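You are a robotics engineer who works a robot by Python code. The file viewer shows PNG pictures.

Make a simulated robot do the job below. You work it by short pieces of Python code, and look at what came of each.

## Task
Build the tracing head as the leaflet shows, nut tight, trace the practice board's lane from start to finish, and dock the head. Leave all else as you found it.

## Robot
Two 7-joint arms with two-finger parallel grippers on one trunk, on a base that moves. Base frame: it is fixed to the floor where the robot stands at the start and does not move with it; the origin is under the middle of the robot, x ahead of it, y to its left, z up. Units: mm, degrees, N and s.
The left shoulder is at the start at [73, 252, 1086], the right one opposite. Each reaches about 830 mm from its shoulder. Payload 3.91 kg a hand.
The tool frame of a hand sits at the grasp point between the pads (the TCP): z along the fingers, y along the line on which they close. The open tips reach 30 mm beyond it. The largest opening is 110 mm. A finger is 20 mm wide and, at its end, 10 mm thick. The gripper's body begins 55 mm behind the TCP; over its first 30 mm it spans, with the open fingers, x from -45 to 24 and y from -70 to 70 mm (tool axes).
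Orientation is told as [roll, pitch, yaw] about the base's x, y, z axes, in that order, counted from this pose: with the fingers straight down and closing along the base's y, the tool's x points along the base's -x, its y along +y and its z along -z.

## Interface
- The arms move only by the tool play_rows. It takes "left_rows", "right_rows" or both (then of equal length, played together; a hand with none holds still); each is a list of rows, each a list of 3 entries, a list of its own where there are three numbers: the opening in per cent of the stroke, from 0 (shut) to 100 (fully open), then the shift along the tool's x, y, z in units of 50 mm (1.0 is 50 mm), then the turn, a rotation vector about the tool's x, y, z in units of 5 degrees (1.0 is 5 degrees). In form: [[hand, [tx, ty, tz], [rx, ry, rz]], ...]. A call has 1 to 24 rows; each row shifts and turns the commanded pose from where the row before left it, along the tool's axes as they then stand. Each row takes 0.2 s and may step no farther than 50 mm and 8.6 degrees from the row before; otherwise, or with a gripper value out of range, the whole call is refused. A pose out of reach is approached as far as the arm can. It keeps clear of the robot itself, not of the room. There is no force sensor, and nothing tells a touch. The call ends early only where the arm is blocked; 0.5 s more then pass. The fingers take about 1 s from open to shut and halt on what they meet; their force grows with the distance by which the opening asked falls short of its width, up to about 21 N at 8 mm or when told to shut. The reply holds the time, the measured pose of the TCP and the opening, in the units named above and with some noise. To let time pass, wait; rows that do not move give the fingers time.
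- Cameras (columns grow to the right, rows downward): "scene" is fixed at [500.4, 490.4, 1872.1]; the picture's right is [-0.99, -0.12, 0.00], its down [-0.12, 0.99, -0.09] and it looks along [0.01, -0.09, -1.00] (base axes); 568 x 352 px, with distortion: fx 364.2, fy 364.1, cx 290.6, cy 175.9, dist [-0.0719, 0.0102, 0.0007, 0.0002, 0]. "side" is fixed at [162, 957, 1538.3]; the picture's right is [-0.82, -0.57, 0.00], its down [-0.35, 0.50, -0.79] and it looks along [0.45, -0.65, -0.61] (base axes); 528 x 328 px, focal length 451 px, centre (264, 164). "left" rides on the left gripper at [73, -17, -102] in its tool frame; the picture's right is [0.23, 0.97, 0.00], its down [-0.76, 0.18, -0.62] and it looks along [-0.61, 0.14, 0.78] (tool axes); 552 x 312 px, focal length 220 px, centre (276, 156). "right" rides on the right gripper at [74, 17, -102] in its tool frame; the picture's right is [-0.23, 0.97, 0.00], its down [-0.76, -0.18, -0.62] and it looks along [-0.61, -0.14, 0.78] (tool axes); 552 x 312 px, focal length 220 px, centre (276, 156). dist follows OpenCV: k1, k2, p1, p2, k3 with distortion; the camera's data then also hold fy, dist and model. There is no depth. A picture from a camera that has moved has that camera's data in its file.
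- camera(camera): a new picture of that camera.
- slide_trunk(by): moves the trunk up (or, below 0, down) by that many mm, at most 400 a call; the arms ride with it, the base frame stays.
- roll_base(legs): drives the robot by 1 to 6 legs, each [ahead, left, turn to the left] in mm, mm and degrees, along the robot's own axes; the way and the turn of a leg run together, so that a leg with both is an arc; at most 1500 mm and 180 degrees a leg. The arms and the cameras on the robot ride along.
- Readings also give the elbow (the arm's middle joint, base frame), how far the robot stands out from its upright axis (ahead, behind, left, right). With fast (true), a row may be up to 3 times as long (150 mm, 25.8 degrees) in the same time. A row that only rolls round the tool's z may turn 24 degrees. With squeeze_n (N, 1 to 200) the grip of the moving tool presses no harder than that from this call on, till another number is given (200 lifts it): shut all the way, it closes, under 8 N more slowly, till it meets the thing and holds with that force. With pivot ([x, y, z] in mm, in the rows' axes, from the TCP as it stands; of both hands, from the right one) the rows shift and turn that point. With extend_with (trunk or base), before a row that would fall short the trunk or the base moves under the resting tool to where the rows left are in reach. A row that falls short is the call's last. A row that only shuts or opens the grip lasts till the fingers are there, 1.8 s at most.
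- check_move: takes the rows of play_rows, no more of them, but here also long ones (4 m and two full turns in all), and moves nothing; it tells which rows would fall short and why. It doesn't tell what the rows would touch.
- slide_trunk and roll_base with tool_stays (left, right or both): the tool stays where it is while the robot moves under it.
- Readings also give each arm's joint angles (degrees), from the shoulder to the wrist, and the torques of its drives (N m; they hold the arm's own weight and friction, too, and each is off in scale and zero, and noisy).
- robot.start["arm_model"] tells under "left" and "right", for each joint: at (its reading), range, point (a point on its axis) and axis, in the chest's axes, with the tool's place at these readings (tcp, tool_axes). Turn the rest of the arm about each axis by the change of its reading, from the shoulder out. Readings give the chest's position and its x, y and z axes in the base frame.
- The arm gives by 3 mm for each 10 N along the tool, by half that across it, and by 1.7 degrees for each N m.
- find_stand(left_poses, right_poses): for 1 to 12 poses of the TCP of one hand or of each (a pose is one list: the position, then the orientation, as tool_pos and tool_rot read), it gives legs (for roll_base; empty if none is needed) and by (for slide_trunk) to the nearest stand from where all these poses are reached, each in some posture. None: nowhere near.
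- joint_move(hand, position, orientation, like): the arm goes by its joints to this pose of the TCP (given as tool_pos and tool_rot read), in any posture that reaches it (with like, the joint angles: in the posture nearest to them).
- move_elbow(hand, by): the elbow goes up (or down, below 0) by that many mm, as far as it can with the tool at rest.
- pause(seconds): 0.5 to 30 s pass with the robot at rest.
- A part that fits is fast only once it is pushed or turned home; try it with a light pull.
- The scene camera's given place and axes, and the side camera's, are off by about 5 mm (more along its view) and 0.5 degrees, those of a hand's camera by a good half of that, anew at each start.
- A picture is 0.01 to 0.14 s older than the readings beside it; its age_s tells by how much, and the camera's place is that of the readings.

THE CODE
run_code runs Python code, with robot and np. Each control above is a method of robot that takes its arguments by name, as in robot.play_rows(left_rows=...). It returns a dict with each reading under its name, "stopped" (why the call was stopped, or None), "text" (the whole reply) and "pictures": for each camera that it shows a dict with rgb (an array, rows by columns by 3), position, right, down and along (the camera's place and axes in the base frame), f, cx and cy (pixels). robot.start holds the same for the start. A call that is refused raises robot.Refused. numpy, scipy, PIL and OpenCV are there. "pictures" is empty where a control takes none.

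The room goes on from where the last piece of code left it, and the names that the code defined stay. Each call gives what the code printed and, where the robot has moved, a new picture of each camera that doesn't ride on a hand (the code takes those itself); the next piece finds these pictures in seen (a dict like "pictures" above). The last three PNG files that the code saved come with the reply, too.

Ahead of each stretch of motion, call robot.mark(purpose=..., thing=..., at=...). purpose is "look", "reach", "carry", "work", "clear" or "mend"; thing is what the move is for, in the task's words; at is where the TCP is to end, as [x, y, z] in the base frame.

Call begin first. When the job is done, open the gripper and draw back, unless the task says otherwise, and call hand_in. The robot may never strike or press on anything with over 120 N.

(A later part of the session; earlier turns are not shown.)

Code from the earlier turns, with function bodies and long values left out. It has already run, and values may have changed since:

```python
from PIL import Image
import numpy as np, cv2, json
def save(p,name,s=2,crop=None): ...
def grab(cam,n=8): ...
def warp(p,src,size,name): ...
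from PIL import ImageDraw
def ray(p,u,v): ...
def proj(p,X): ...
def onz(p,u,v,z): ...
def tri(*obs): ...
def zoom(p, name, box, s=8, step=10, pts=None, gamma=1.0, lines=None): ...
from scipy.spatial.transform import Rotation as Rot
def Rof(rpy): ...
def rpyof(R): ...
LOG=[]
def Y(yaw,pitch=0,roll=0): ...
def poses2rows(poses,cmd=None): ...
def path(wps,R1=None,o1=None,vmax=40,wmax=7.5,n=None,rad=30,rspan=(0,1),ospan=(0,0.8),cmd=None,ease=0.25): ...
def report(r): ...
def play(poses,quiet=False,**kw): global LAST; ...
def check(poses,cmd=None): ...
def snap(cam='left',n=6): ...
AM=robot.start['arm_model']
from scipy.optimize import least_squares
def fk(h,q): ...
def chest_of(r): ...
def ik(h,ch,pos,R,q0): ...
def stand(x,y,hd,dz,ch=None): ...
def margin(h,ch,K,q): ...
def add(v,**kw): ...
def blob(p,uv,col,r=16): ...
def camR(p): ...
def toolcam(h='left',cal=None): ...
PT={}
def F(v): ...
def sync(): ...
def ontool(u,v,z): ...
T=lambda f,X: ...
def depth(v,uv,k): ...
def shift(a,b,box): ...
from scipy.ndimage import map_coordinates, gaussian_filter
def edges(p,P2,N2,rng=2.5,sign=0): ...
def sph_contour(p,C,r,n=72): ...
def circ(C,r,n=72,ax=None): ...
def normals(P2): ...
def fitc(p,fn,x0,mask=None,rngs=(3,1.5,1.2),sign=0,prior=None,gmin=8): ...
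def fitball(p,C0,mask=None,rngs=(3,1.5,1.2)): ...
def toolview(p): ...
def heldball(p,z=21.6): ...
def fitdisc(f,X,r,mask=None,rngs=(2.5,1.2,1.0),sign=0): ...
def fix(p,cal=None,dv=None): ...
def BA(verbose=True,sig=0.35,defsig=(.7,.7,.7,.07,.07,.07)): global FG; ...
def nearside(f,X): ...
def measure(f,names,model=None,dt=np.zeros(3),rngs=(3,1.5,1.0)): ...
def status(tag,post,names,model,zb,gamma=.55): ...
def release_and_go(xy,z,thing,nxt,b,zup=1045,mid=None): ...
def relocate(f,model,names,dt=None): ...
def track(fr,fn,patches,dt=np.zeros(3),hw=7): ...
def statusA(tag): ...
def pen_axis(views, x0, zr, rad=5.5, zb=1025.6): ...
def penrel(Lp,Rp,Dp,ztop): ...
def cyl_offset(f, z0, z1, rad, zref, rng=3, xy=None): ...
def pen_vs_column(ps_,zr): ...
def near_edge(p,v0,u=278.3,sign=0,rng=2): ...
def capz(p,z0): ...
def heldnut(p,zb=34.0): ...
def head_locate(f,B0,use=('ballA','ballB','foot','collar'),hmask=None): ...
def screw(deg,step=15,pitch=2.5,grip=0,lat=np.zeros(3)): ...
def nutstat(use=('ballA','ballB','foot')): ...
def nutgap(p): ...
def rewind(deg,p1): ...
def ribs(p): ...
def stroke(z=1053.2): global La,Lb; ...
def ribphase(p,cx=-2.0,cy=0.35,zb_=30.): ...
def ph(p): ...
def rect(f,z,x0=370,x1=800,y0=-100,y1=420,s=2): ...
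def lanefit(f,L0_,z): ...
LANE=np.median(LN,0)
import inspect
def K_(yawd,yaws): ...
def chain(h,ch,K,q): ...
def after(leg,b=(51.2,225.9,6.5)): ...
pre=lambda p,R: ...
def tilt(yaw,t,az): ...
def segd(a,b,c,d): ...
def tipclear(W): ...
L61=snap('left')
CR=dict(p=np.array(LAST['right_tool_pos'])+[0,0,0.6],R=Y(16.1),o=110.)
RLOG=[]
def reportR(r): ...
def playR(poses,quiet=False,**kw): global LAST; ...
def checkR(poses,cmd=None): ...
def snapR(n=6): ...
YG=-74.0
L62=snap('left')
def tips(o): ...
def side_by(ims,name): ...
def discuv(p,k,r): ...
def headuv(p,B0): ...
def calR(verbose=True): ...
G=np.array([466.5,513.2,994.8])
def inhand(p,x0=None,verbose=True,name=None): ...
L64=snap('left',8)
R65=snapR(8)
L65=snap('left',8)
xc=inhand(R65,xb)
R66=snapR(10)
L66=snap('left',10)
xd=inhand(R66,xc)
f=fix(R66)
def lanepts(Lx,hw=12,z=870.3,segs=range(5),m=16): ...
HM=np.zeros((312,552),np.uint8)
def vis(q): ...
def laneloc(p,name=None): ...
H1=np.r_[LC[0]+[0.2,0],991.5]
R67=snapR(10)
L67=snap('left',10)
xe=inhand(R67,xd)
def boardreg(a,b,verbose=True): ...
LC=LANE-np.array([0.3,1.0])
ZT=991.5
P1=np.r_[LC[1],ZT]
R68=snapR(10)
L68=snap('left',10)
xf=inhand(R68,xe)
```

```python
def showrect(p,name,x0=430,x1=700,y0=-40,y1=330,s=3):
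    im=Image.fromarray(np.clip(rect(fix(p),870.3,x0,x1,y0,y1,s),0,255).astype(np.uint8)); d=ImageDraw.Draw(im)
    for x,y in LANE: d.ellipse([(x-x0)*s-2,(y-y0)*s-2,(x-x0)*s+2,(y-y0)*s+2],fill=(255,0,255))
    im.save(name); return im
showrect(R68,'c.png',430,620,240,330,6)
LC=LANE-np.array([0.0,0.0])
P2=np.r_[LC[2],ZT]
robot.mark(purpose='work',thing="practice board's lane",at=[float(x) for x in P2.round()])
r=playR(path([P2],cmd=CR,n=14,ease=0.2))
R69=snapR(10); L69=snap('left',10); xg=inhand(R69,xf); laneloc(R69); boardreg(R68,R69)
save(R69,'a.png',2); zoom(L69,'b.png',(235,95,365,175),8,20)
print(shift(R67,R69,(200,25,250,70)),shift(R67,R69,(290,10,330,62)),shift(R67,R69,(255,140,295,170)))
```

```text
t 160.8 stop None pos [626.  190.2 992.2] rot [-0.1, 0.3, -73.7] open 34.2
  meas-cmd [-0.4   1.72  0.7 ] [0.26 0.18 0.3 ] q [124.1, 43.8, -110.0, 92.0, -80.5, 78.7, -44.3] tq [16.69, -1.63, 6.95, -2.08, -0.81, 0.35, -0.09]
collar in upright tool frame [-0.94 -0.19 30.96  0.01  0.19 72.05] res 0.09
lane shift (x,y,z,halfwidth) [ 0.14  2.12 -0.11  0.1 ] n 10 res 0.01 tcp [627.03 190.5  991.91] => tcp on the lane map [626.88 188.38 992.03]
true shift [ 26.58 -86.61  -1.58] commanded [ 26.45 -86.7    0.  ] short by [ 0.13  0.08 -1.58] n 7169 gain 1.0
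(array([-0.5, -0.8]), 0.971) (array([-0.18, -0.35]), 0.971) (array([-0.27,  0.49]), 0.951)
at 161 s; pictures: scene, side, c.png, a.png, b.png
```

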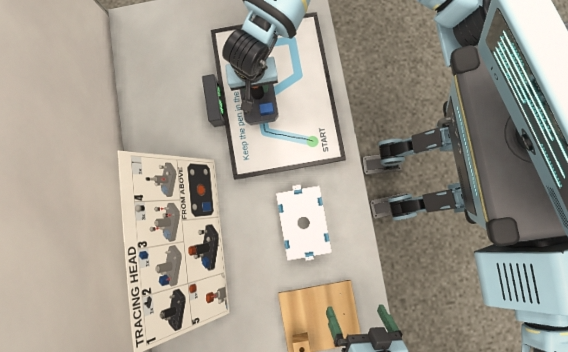

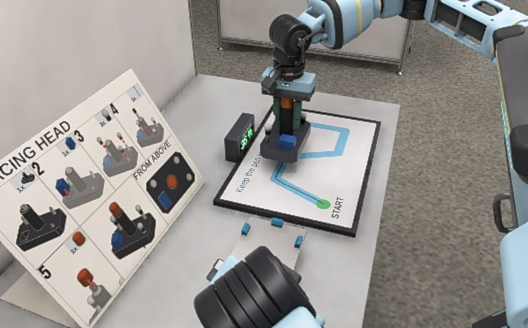

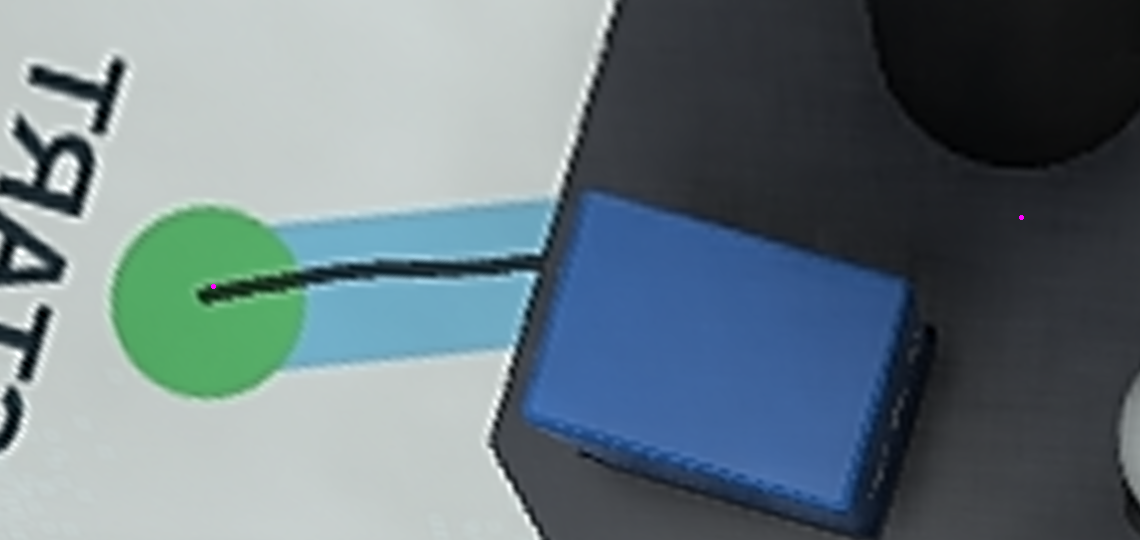

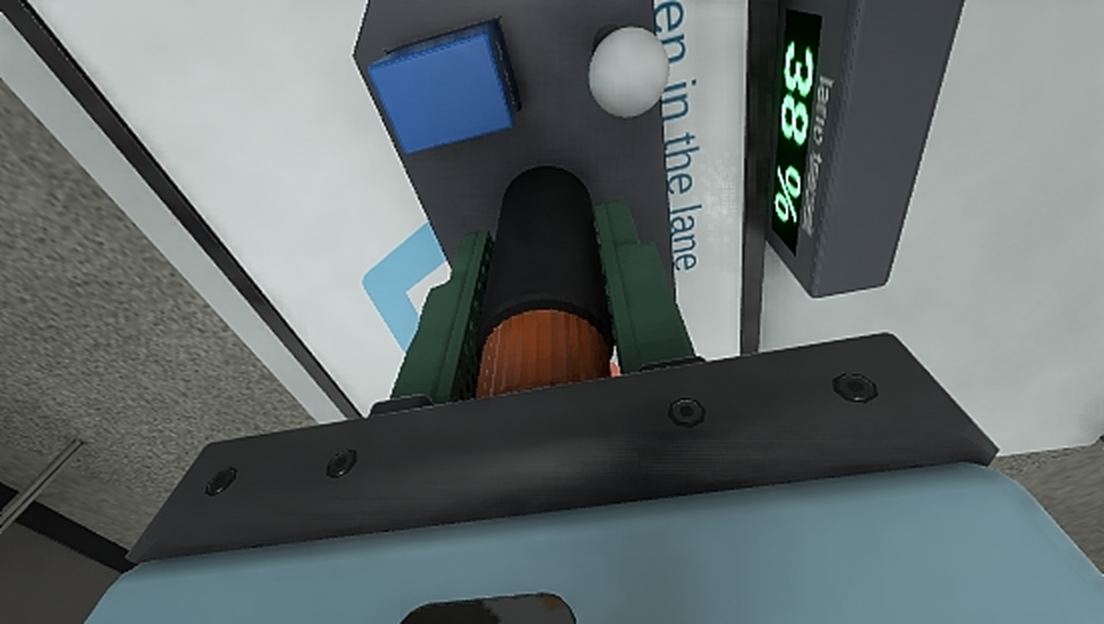

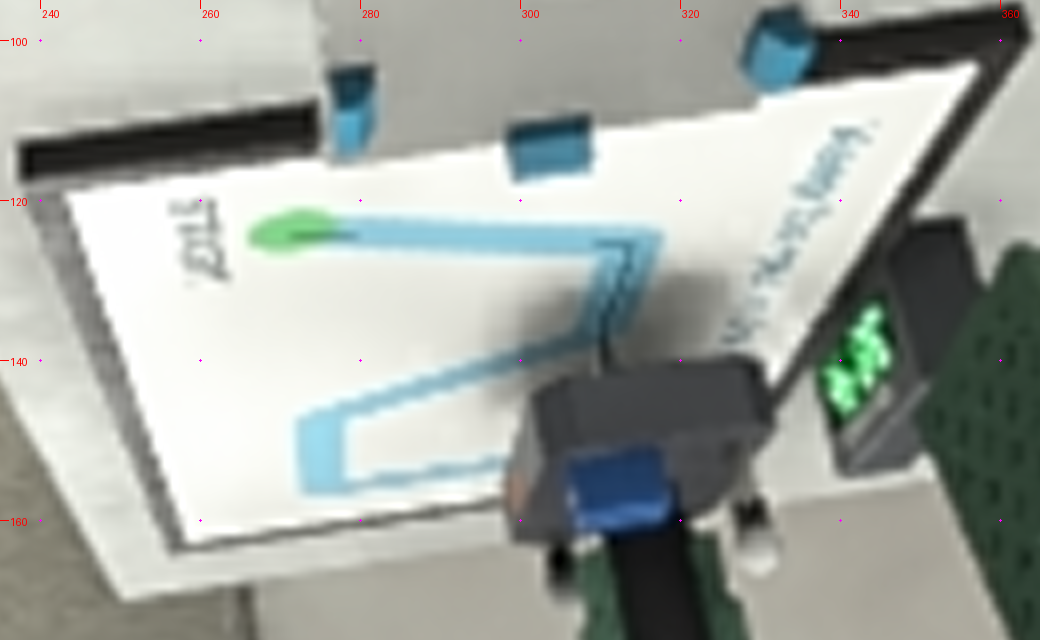

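```python
def regr(h,r):
    """gravity regressor (mass moments per link) and Jacobian for a force at the tip"""
    q=np.array(r[h+'_joint angles']); cp,cR=chest_of(r); m=AM[h]; R=np.eye(3); t=np.zeros(3); ax=[];pt=[];Rs=[]
    for i in range(7):
        a=np.array(m['axis'][i]); a=a/np.linalg.norm(a); c=np.array(m['point'][i]); pt.append(cR@(R@c+t)/1000); ax.append(cR@R@a)
        Ri=Rot.from_rotvec(a*np.radians(q[i]-m['at'][i])).as_matrix(); t=t+R@(c-Ri@c); R=R@Ri
    p,Q,_=fk(h,q); tcp=cR@p/1000; Q=cR@Q; up=np.array([0,0,1.])
    J=lambda X,n:np.array([np.cross(ax[i],X-pt[i]) if i<n else np.zeros(3) for i in range(7)])
    A=np.c_[J(pt[3],3)@up, J(pt[5],5)@up, J(tcp,7)@up]
    return A,J(tcp,7),J(tcp+Q@[0,0,.123],7)
rows_=[(regr('left',r)[0],np.array(r['left_joint torques'])) for c,r in LOG if np.linalg.norm(np.array(r['left_tool_pos'])-c['p'])<2.2]
A=np.vstack([a[:4] for a,t in rows_]); b=np.concatenate([t[:4] for a,t in rows_]); Zc=np.tile(np.eye(4),(len(rows_),1))
s=least_squares(lambda x:np.r_[(A@x[:3]+Zc@x[3:]-b)/.6,x[3:]/.7],np.zeros(7),loss='soft_l1'); wts=s.x[:3]; print(len(rows_),s.x.round(2),np.median(np.abs(s.fun))*.6)
for c,r in RLOG:
    A_,Jt,Jp=regr('right',r); e=np.array(r['right_joint torques'])-A_@wts
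    print(r['time'],c['p'].round(1),'excess torque',e.round(2),'per N up',(Jp@[0,0,1.]).round(2)[:4],'Fz',round(float(np.linalg.lstsq((Jp@[0,0,1.])[:4,None],e[:4],rcond=None)[0][0]),1))
```

```text
40 [28.18  7.62 15.23  0.05 -0.85  0.6   1.3 ] 0.29403111317849795
144.7 [ 468.7  512.6 1092. ] excess torque [-0.43 -1.45 -0.11 -0.29 -0.22 -0.08 -0.13] per N up [ 0.43  0.11  0.29 -0.11] Fz -1.2
146.4 [466.5 513.2 994.8] excess torque [-0.28 -0.87 -0.12 -0.11 -0.32 -0.17 -0.06] per N up [ 0.43  0.07  0.3  -0.09] Fz -0.7
147.4 [466.5 513.2 994.8] excess torque [ 0.1  -0.27 -0.18 -1.1  -0.67 -0.3  -0.09] per N up [ 0.43  0.07  0.3  -0.09] Fz 0.2
149.4 [ 466.5  513.2 1069.8] excess torque [ 1.91 -1.38  1.58 -1.   -0.19 -0.06 -0.13] per N up [ 0.42  0.1   0.29 -0.11] Fz 4.3
152.4 [ 465.   286.5 1000. ] excess torque [ 1.9  -1.05  1.88 -0.57 -0.14 -0.04 -0.05] per N up [ 0.36  0.04  0.3  -0.05] Fz 5.5
153.3 [465.2 286.5 991.5] excess torque [-1.07 -1.85  0.09 -0.76 -0.3  -0.17 -0.12] per N up [ 0.36  0.04  0.3  -0.05] Fz -1.7
157.8 [599.9 275.2 991.5] excess torque [ 1.21 -0.87  0.59 -0.32 -0.26 -0.18 -0.08] per N up [ 0.49  0.02  0.32 -0.06] Fz 2.3
160.8 [626.4 188.5 991.5] excess torque [-1.65 -0.23 -1.37 -0.85 -0.82  0.36 -0.09] per N up [ 0.49 -0.    0.33 -0.05] Fz -3.5
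at 161 s; pictures: none, as the robot has not moved
```

```python
P3=np.r_[LANE[3]+[0,-0.3],ZT+0.1]; P4=np.r_[LANE[4]+[0.2,-1.0],ZT+0.1]
robot.mark(purpose='work',thing="practice board's lane",at=[float(x) for x in P4.round()])
def Fz(r):
    A_,Jt,Jp=regr('right',r); e=np.array(r['right_joint torques'])-A_@wts; return round(5-float(np.linalg.lstsq((Jp@[0,0,1.])[:4,None],e[:4],rcond=None)[0][0]),1)
r=playR(path([P3],cmd=CR,n=19,ease=0.15)); print('pen N',Fz(r))
R70=snapR(6); L70=snap('left',6); xh_=inhand(R70,xg)
if not r['stopped'] and abs(xh_[4])<1.2 and 1<Fz(r)<14:
    r=playR(path([P4],cmd=CR,n=16,ease=0.18)); print('pen N',Fz(r))
R71=snapR(10); L71=snap('left',10); xi=inhand(R71,xh_)
save(R70,'a.png',2); save(R71,'b.png',2); zoom(L71,'c.png',(235,95,365,175),8,20)
```

```text
t 164.9 stop None pos [528.1 105.8 993.1] rot [0.6, 0.3, -73.8] open 34.2
  meas-cmd [1.24 4.61 1.5 ] [ 0.45 -0.49  0.2 ] q [128.8, 65.5, -112.4, 119.8, -87.2, 80.6, -37.3] tq [10.44, -3.24, 5.45, -0.05, 0.29, 0.62, -0.08]
pen N 12.1
collar in upright tool frame [-0.87 -0.16 31.05  0.04  0.46 72.08] res 0.17
t 168.3 stop None pos [560.9  -1.9 993.3] rot [-0.1, 0.4, -73.7] open 34.2
  meas-cmd [2.34 3.77 1.7 ] [0.36 0.21 0.3 ] q [132.8, 77.5, -115.6, 111.1, -87.0, 84.1, -57.7] tq [10.19, -5.26, 7.73, -1.31, -0.86, 0.09, -0.03]
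pen N 7.0
collar in upright tool frame [ 0.91 -0.04 31.16 -0.07  4.52 71.84] res 0.13
at 168 s; pictures: scene, side, a.png, b.png, c.png
```

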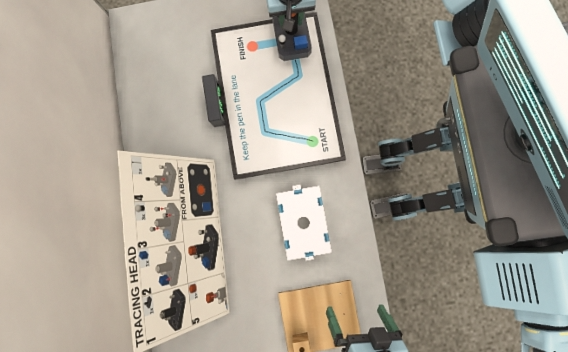

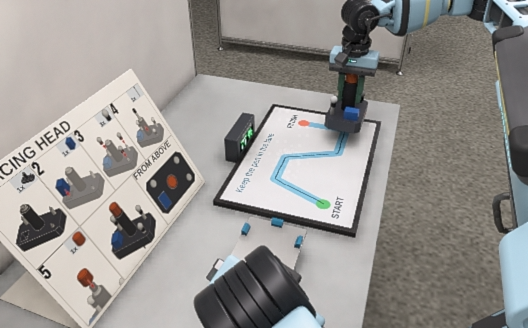

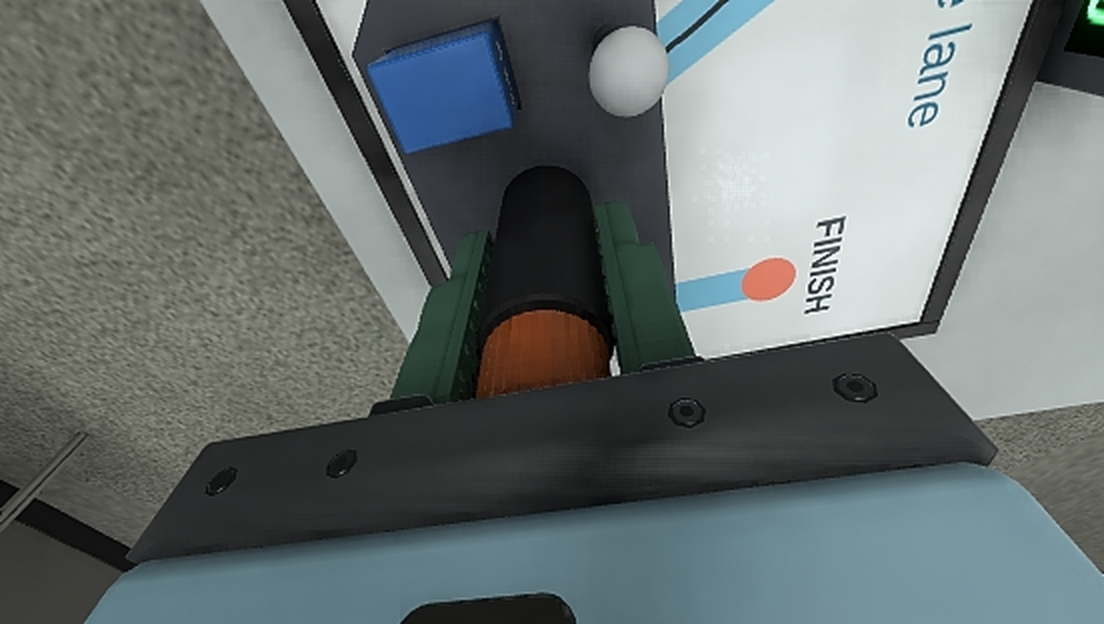

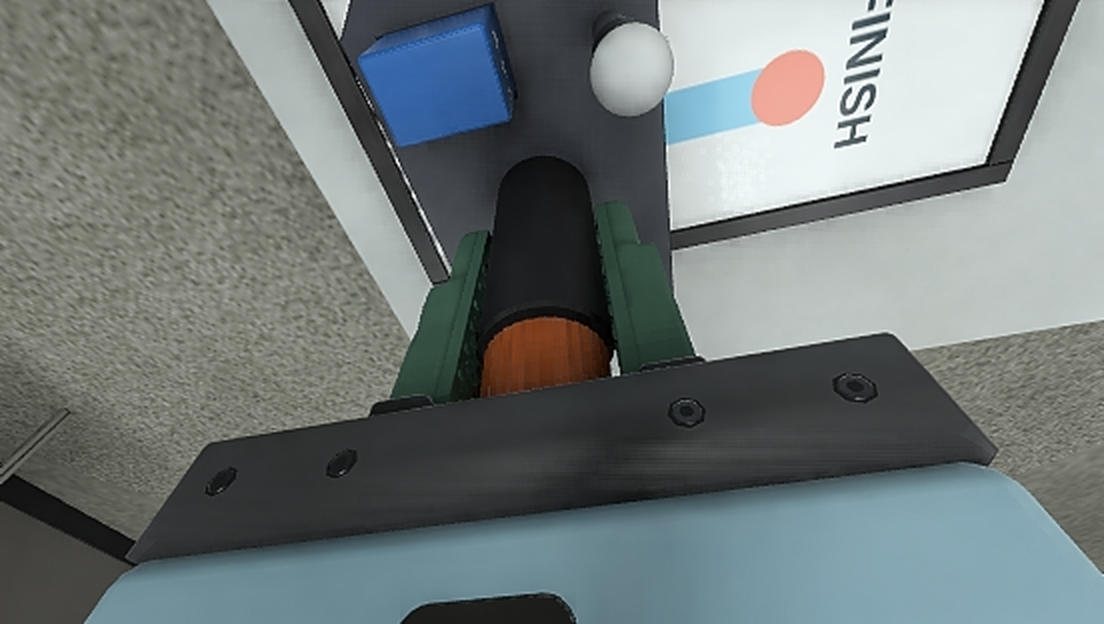

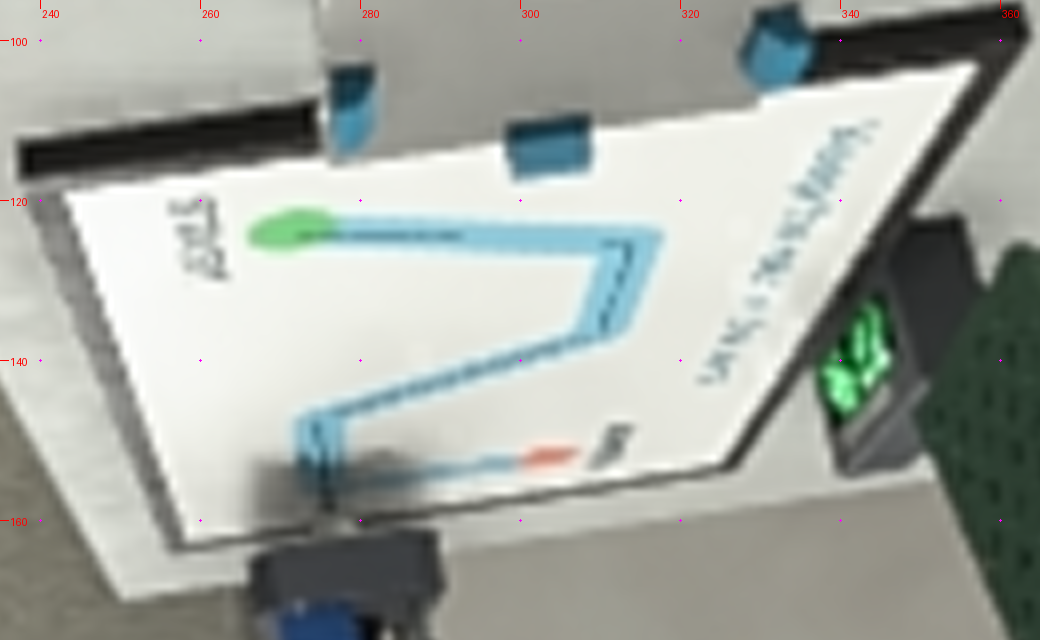

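```python
src=inspect.getsource(inhand).replace('def inhand(','def inhand2(').replace('[[x[3]/.3,x[4]/.3,(x[5]-73)/1.0]]','[[x[3]/.3,(x[4]-x0[4])/5,(x[5]-72.1)/.3,(x[2]-31.1)/.5]]').replace('np.minimum(g,30)','np.clip(g,0,30)')
exec(src)
for nm,p,x0 in(('R65',R65,xc),('R67',R67,xe),('R69',R69,xg),('R70',R70,xh_),('R71',R71,xi)):
    print(nm,end=' '); x=inhand2(p,x0,name='a.png')
xi=x
def tipof(x,L=154.3): return x[:3]+Rot.from_rotvec(np.radians([x[3],x[4],0])).as_matrix()@[0,0,-L]
Mu=np.diag([-1.,1,-1])
for nm,p,x in(('R67',R67,xe),('R69',R69,xg),('R70',R70,xh_),('R71',R71,xi)):
    f=fix(p); t=f['tp']+f['tR']@Mu@tipof(x); print(nm,'tip in hand',tipof(x).round(2),'tip in base',t.round(1),'cmd',p['cp'].round(1))
for p in(R70,R71):
    f=fix(p); X,rr,E,e=fitdisc(f,np.r_[LANE[5],870.3],16,rngs=(5,2,1)); print('finish dot',X.round(2),round(rr,2),e); laneloc(p)
S71=snap('scene',10); D71=snap('side',10)
side_by([showrect(S71,'b.png',s=2),showrect(D71,'b.png',s=2)],'b.png'); zoom(D71,'c.png',(220,80,380,220),7,20)
```

```text
R65 collar in upright tool frame [-1.22 -0.2  31.59  0.04 -0.45 72.06] res 0.16
R67 collar in upright tool frame [-1.09 -0.08 31.18 -0.03 -0.34 72.14] res 0.15
R69 collar in upright tool frame [-0.91 -0.17 31.    0.    0.23 72.06] res 0.1
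R70 collar in upright tool frame [-0.86 -0.16 31.09  0.04  0.48 72.09] res 0.16
R71 collar in upright tool frame [ 0.93 -0.01 31.16 -0.1   4.53 71.87] res 0.1
R67 tip in hand [  -0.25   -0.18 -123.03] tip in base [465.9 288.  869.6] cmd [465.2 286.5 991.5]
R69 tip in hand [  -1.45   -0.15 -123.33] tip in base [626.3 192.4 868.6] cmd [626.4 188.5 991.5]
R70 tip in hand [  -2.11   -0.05 -123.24] tip in base [529.5 108.  869.7] cmd [526.9 101.2 991.6]
R71 tip in hand [ -11.26   -0.27 -122.65] tip in base [556.6   8.4 869.9] cmd [558.6  -5.7 991.6]
finish dot [668.74  32.57 870.3 ] 16.03 0.014043015063379377
lane shift (x,y,z,halfwidth) [ 0.15  3.75 -0.25  0.06] n 21 res 0.05 tcp [528.49 105.32 992.93] => tcp on the lane map [528.34 101.56 993.19]
finish dot [668.59  30.82 870.3 ] 16.04 0.02826207224622917
lane shift (x,y,z,halfwidth) [-0.56  2.2  -0.05  0.06] n 16 res 0.04 tcp [560.31  -2.91 992.52] => tcp on the lane map [560.88  -5.11 992.56]
at 168 s; pictures: a.png, b.png, c.png
```

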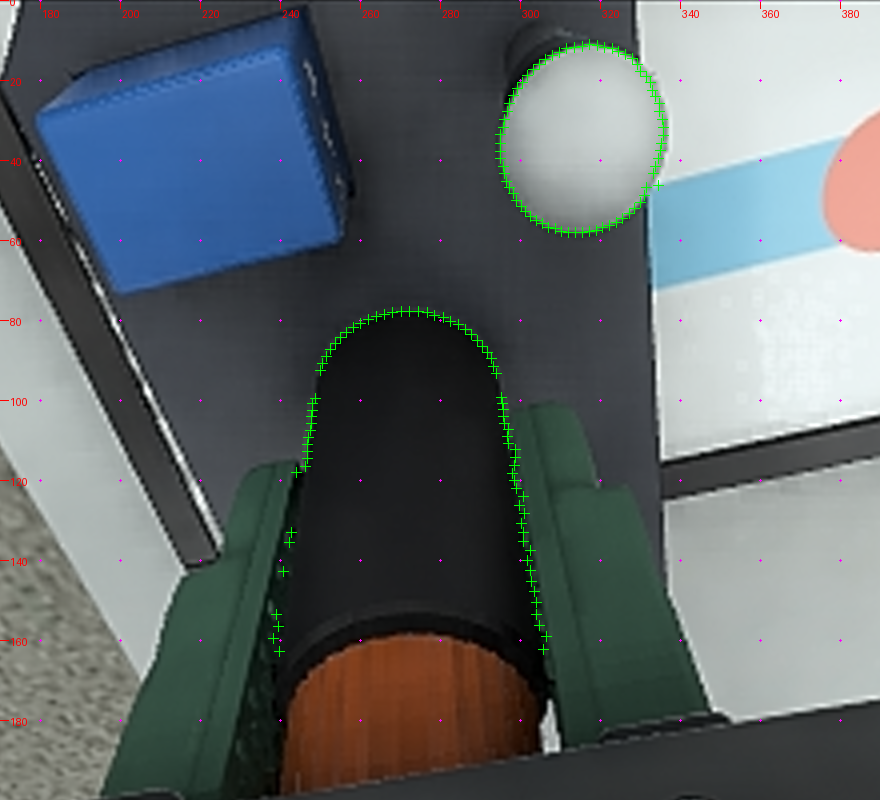

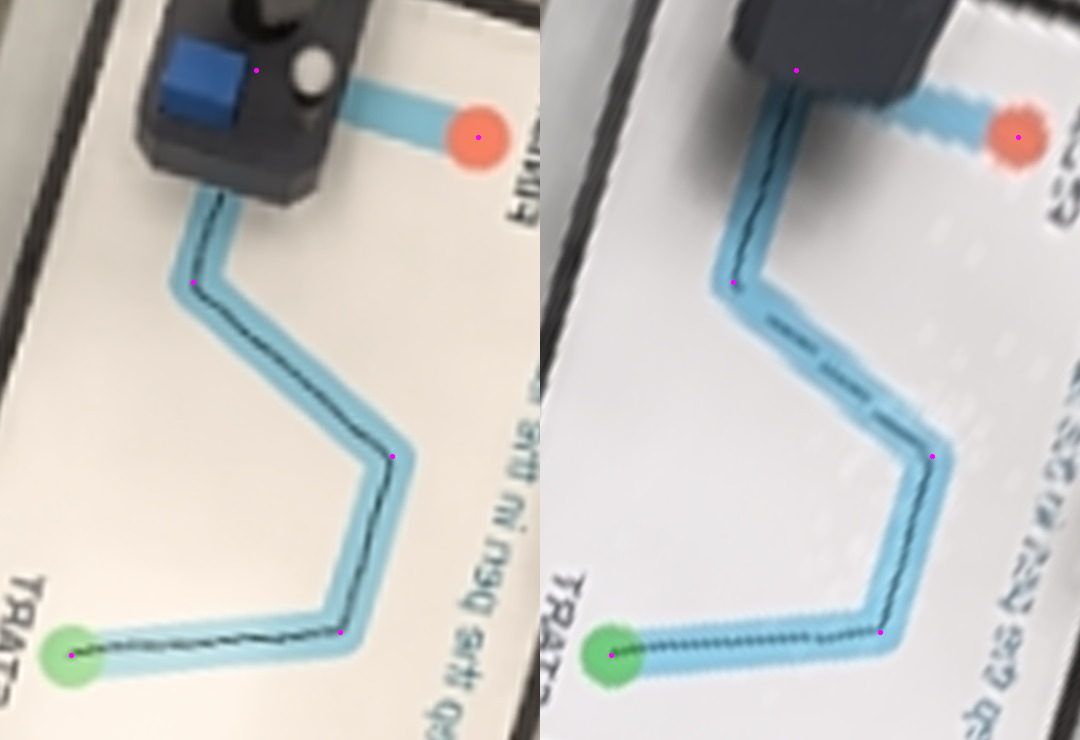

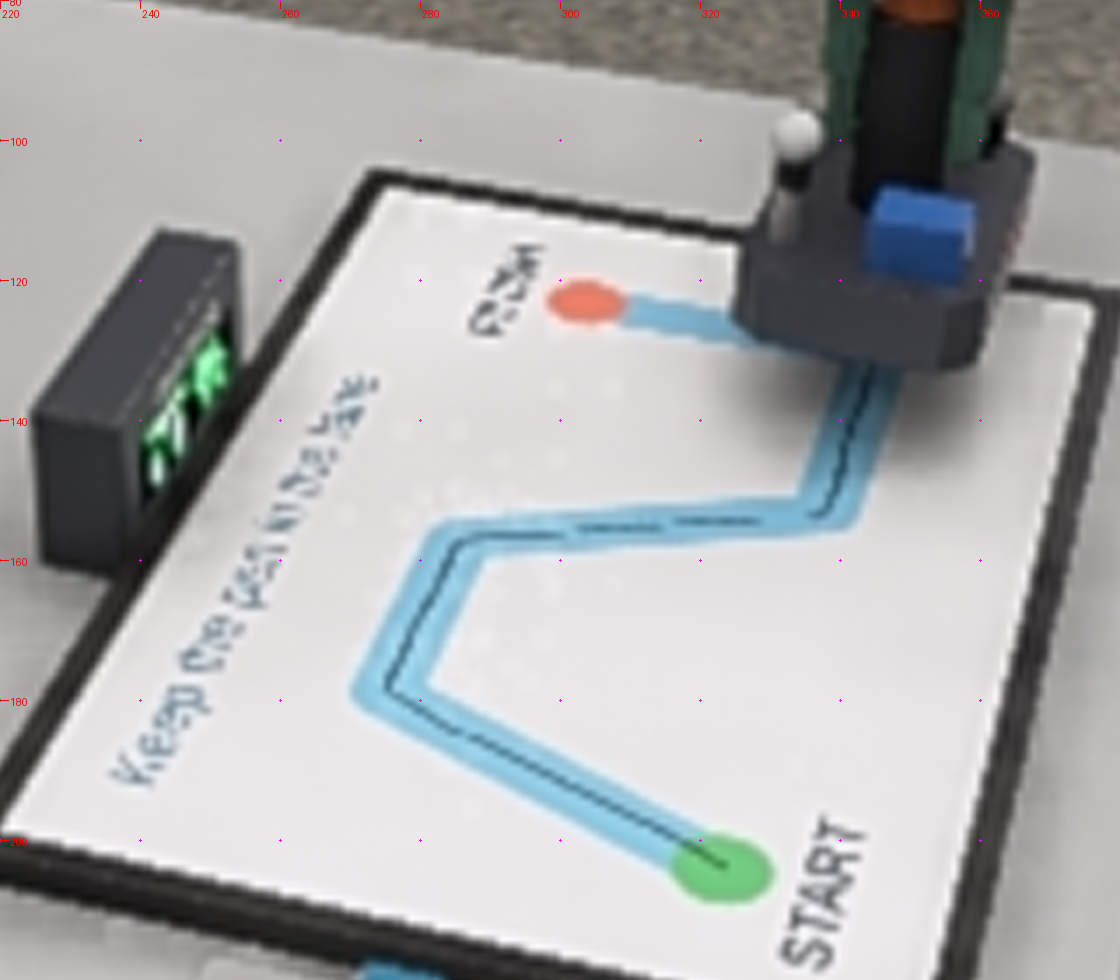

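```python
def Rup(x,yaw=None): return Y(YG if yaw is None else yaw)@Mu@Rot.from_euler('y',-(x[4]+0.40),degrees=True).as_matrix()@Mu
tipcmd=lambda x:CR['p']+CR['R']@Mu@tipof(x)
t0=tipcmd(xi); R1=Rup(xi); t1=t0+[1.0,-10.3,0.15]; p1=t1-R1@Mu@tipof(xi); print(t0.round(2),t1.round(2),p1.round(2),rpyof(R1).round(2))
PF=p1+[111,35,0]
robot.mark(purpose='work',thing="practice board's lane",at=[float(x) for x in PF.round()])
r=playR(path([p1],R1,cmd=CR,n=4,ease=0.3)); print('pen N',Fz(r))
R72=snapR(8); xj=inhand2(R72,xi); f=fix(R72); tip=f['tp']+f['tR']@Mu@tipof(xj); Xf,rr,E,e=fitdisc(f,np.r_[LANE[5],870.3],16,rngs=(5,2,1))
uu_=np.array([.957,.289]); vv_=np.array([-.289,.957]); d=Xf[:2]-tip[:2]; print('tip',tip.round(1),'finish',Xf.round(1),'to go u,v',(d@uu_).round(1),(d@vv_).round(1))
if not r['stopped'] and abs(xj[4]-xi[4])<1.2 and abs(d@vv_)<5:
    e_=np.r_[d+1.5*uu_+1.5*vv_,0]; a_=CR['p']+e_*0.15+[0,0,-0.5]; b_=CR['p']+e_+[0,0,-0.6]
    r=playR(path([a_,b_],cmd=CR,n=17,ease=0.17)); print('pen N',Fz(r))
R73=snapR(10); L73=snap('left',10); D73=snap('side',10); xk=inhand2(R73,xj)
save(R73,'a.png',2); zoom(L73,'b.png',(235,95,365,175),8,20); zoom(D73,'c.png',(220,80,380,220),7,20)
```

```text
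[555.19   5.08 868.95] [556.19  -5.22 869.1 ] [556.64  -5.8  992.26] [  0.    -4.93 -74.  ]
t 169.5 stop None pos [557.8  -4.5 993.9] rot [0.2, -4.6, -73.6] open 34.2
  meas-cmd [1.16 1.3  1.64] [ 0.37 -0.1   0.42] q [132.9, 76.6, -115.8, 113.3, -91.2, 86.4, -54.3] tq [9.62, -5.3, 6.99, -1.57, -0.79, 0.48, -0.06]
pen N 8.8
collar in upright tool frame [ 1.08 -0.12 31.28 -0.    5.14 71.76] res 0.11
tip [558.3  -1.3 870.1] finish [669.2  31.3 870.3] to go u,v 115.5 -0.8
t 173.1 stop None pos [667.4  29.4 993.7] rot [-0.7, -5.0, -73.7] open 34.2
  meas-cmd [-1.08  0.73  2.04] [-0.26  0.65  0.24] q [124.9, 57.4, -112.5, 85.1, -85.7, 83.1, -63.9] tq [16.03, -3.53, 8.1, -2.04, -0.76, -0.78, -0.1]
pen N 5.7
collar in upright tool frame [ 1.09 -0.14 31.32 -0.03  5.27 71.68] res 0.15
at 173 s; pictures: scene, side, a.png, b.png, c.png
```

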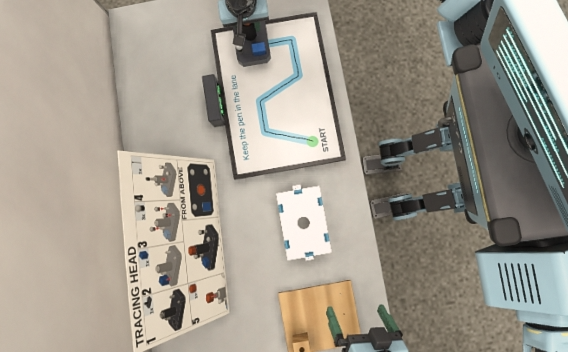

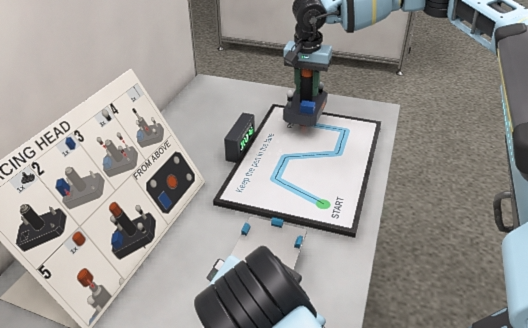

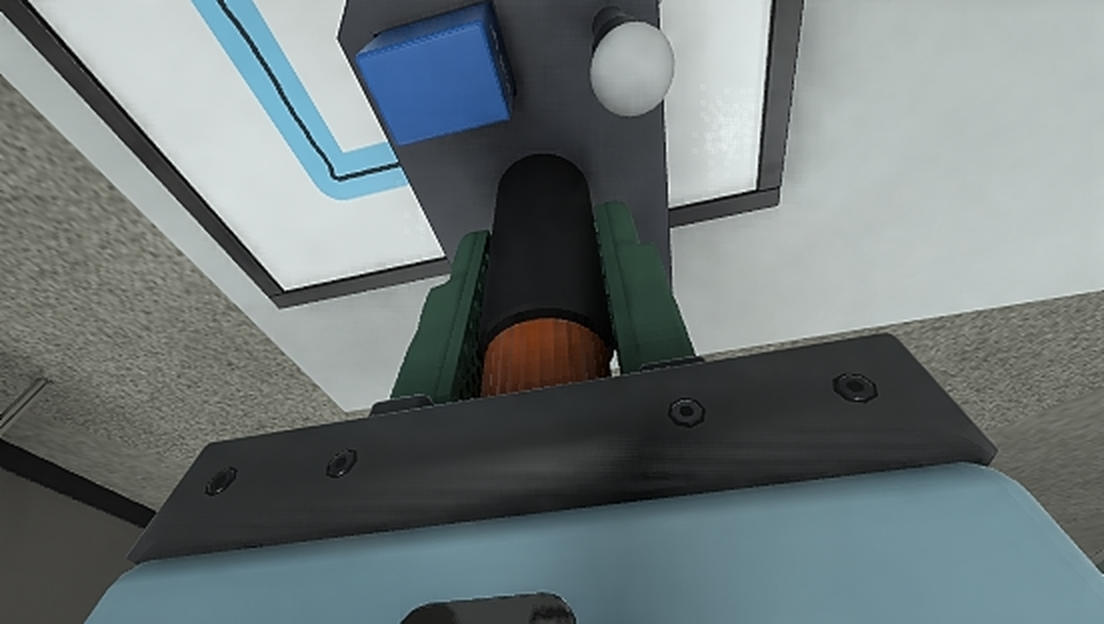

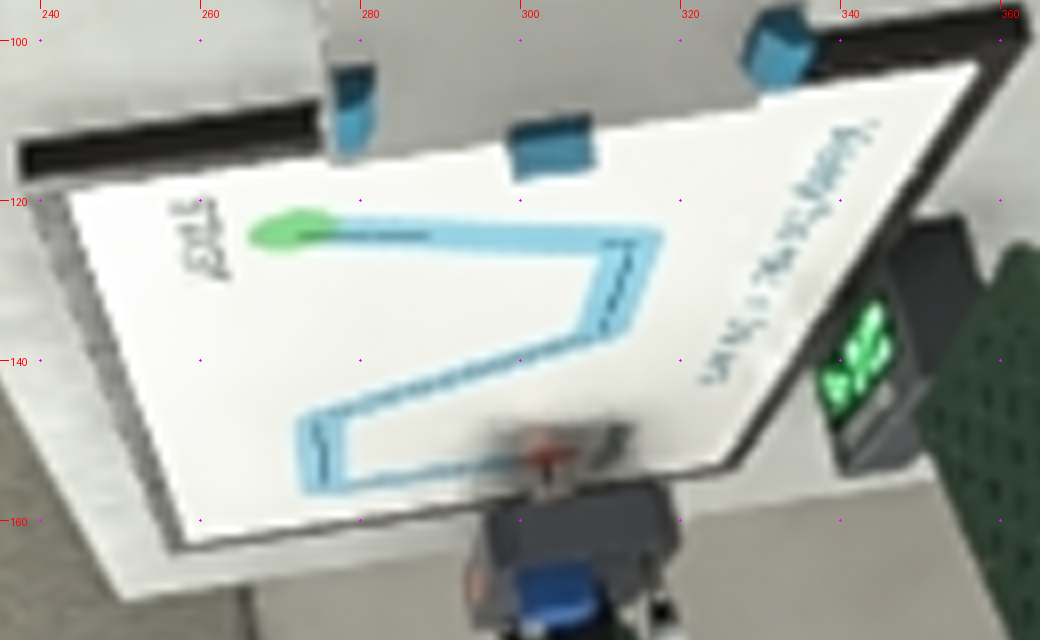

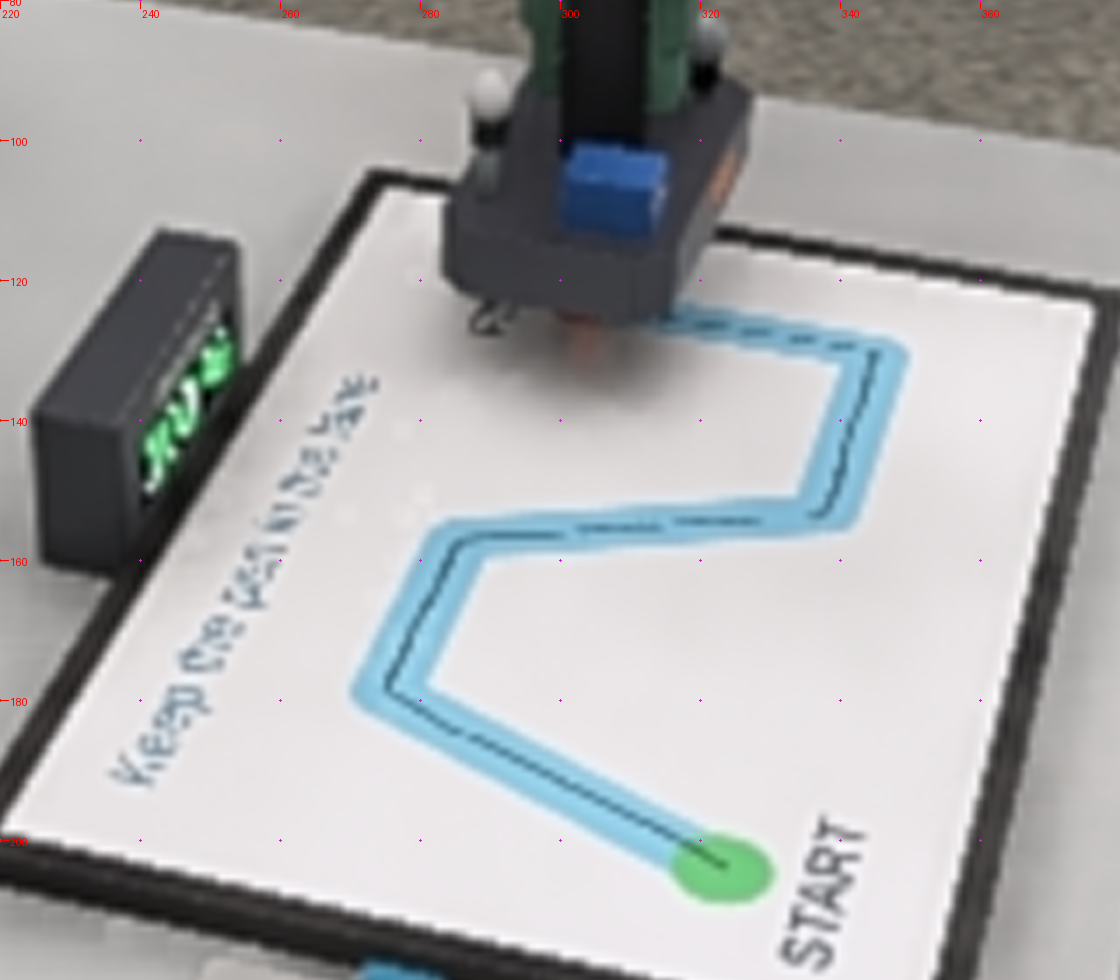

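```python
f1,f2=fix(R67),fix(R69)
cs=[tri((f1,504.5,119.5),(f2,394,4.5)),tri((f1,527,134.5),(f2,411,7.5)),tri((f1,492.5,197.5),(f2,399,127)),tri((f1,474.5,182),(f2,385.5,114))]
print(cs); C=np.array([c[0] for c in cs])
def disp(p,s=4):
    f=fix(p); a,b=np.meshgrid(np.linspace(-.15,1.15,130*s),np.linspace(1.4,-.4,50*s))
    X=C[0]*((1-a)*(1-b))[...,None]+C[1]*((1-a)*b)[...,None]+C[2]*(a*b)[...,None]+C[3]*(a*(1-b))[...,None]
    q=proj(f,X.reshape(-1,3)); im=cv2.remap(f['rgb'].astype(np.float32),(q[:,0]-.5).reshape(a.shape).astype(np.float32),(q[:,1]-.5).reshape(a.shape).astype(np.float32),cv2.INTER_CUBIC)
    return np.clip(im,0,255).astype(np.uint8)
S73=snap('scene',10)
Image.fromarray(np.vstack([np.hstack([disp(R67),disp(R69)]),np.hstack([disp(D71),disp(D73)]),np.hstack([disp(L71),disp(L73)]),np.hstack([disp(S71),disp(S73)])])).save('a.png')
f=fix(R73); print('tip',(f['tp']+f['tR']@Mu@tipof(xk)).round(1)); zoom(L73,'b.png',(292,145,316,163),30,5)
```

```text
[(array([719.2, 255.2, 880.8]), [0.1, 0.1]), (array([718.4, 255.1, 910.1]), [0.5, 0.5]), (array([748.9, 160. , 908.4]), [0.4, 0.4]), (array([747.2, 158.7, 879.6]), [0.6, 0.6])]
tip [665.6  32.  870.1]
at 173 s; pictures: a.png, b.png
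```

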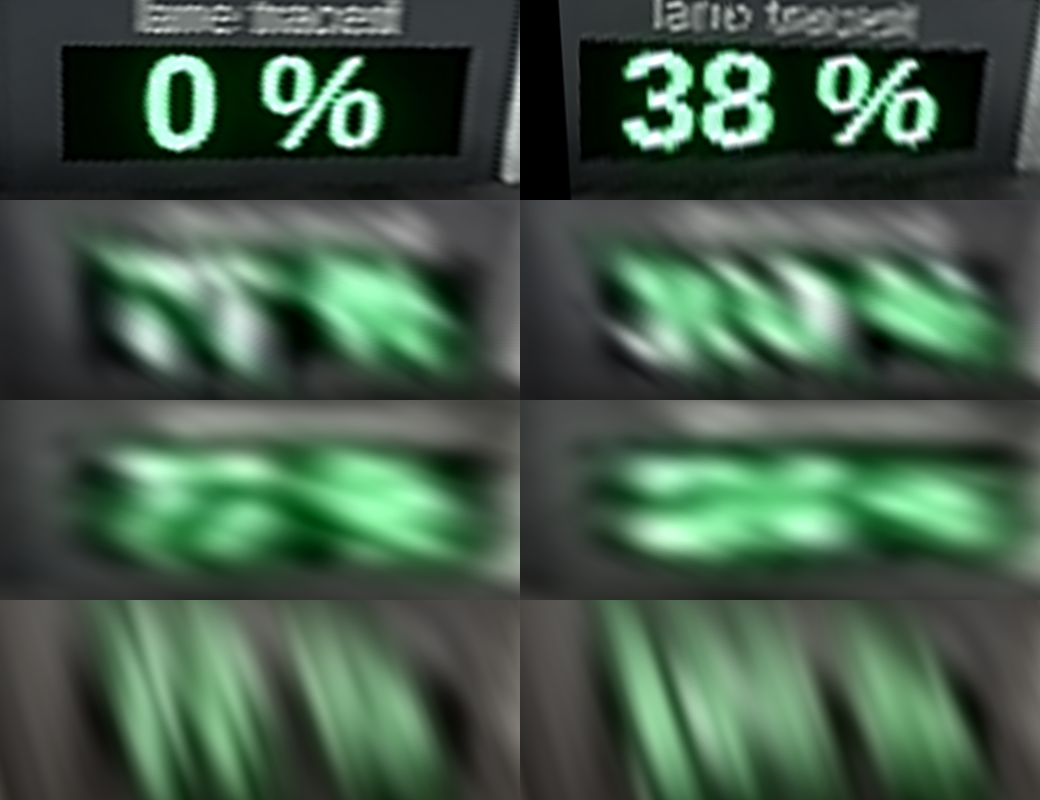

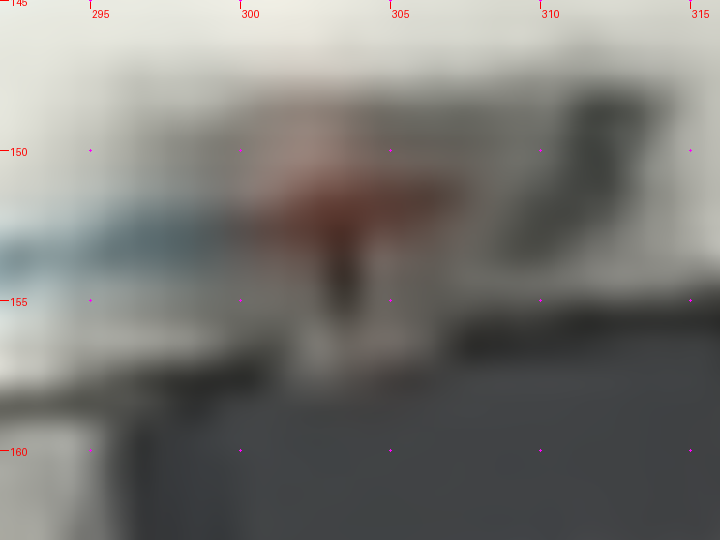

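```python
def Hrot(x): return Rot.from_rotvec(np.radians([x[3],x[4],0])).as_matrix()@Rot.from_euler('z',x[5],degrees=True).as_matrix()
xref=np.array([-1.18,-0.13,31.6,0.0,-0.40,72.1]); U0=Y(YG)@Mu
Href_p=G+U0@xref[:3]; Href_R=U0@Hrot(xref)
# where the head stood against the dock's hole, seen by the left camera
f4=fix(L64); xl,E,e=head_locate(f4,np.array([467,514.6,1025.6]),use=('ballC','foot')); print('L64 head',xl.round(2),'dock shift 64->65',shift(L64,L65,(270,5,345,45)))
for nm,p in(('L61',L61),('L62',L62)):
    xl,E,e=head_locate(fix(p),np.array([467,514.6,1025.6]),use=('ballA','ballC','foot')); print(nm,xl.round(2),'shift to 65',shift(p,L65,(270,5,345,45)))
def dockpose(x,dyaw=1.3,dxy=(0,0)):
    Rh=Rot.from_euler('z',dyaw,degrees=True).as_matrix()@Href_R; U=Rh@Hrot(x).T; return Href_p+np.r_[dxy,0]-U@x[:3],U@Mu
pd_,Rd=dockpose(xk,dxy=(0,-0.3)); print(pd_.round(2),rpyof(Rd).round(2))
UP2=pd_+[0,0,72]
W=path([CR['p']+[0,0,45],(CR['p']*0.55+UP2*0.45)*[1,1,0]+[0,0,UP2[2]+4],UP2],Rd,cmd=CR,n=22,rad=40,rspan=(0.1,0.9),ease=0.3)
print(np.array([w[0] for w in W]).round(0).tolist())
robot.mark(purpose='carry',thing='tracing head',at=[float(x) for x in pd_.round()])
r=playR(W)
R74=snapR(10); L74=snap('left',10); S74=snap('scene',10); xm=inhand2(R74,xk)
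save(R74,'a.png',2); side_by([zoom(L65,'b.png',(260,0,380,200),5,20),zoom(L74,'b.png',(260,0,380,200),5,20)],'b.png'); showrect(S74,'c.png',430,780,-60,340,2.5)
```

```text
L64 head [ 474.39  511.1  1025.43    4.19] dock shift 64->65 (array([-0.11,  0.16]), 0.985)
L61 [ 469.69  512.77 1025.56    1.3 ] shift to 65 (array([ 0.11, -0.  ]), 0.978)
L62 [ 470.11  512.26 1025.49    1.09] shift to 65 (array([0.09, 0.04]), 0.99)
[466.81 512.13 995.13] [  0.03  -5.67 -72.28]
[[668.0, 29.0, 994.0], [668.0, 29.0, 1003.0], [667.0, 31.0, 1016.0], [663.0, 41.0, 1032.0], [655.0, 62.0, 1042.0], [643.0, 90.0, 1046.0], [630.0, 122.0, 1051.0], [616.0, 155.0, 1057.0], [602.0, 188.0, 1062.0], [588.0, 221.0, 1067.0], [574.0, 255.0, 1070.0], [560.0, 288.0, 1070.0], [546.0, 322.0, 1070.0], [532.0, 355.0, 1069.0], [518.0, 388.0, 1069.0], [505.0, 421.0, 1068.0], [493.0, 449.0, 1068.0], [484.0, 472.0, 1068.0], [476.0, 489.0, 1067.0], [471.0, 502.0, 1067.0], [468.0, 510.0, 1067.0], [467.0, 512.0, 1067.0]]
t 177.8 stop None pos [ 466.8  514.8 1067.3] rot [0.0, -5.6, -72.0] open 34.2
  meas-cmd [-0.01  2.67  0.17] [0.06 0.05 0.28] q [128.6, -8.0, -102.3, 69.3, -70.0, 88.3, -17.7] tq [19.64, 2.58, 8.24, -3.26, -0.36, 0.03, -0.1]
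collar in upright tool frame [ 1.15 -0.09 30.94 -0.05  5.37 71.71] res 0.16
at 178 s; pictures: scene, side, a.png, b.png, c.png
```

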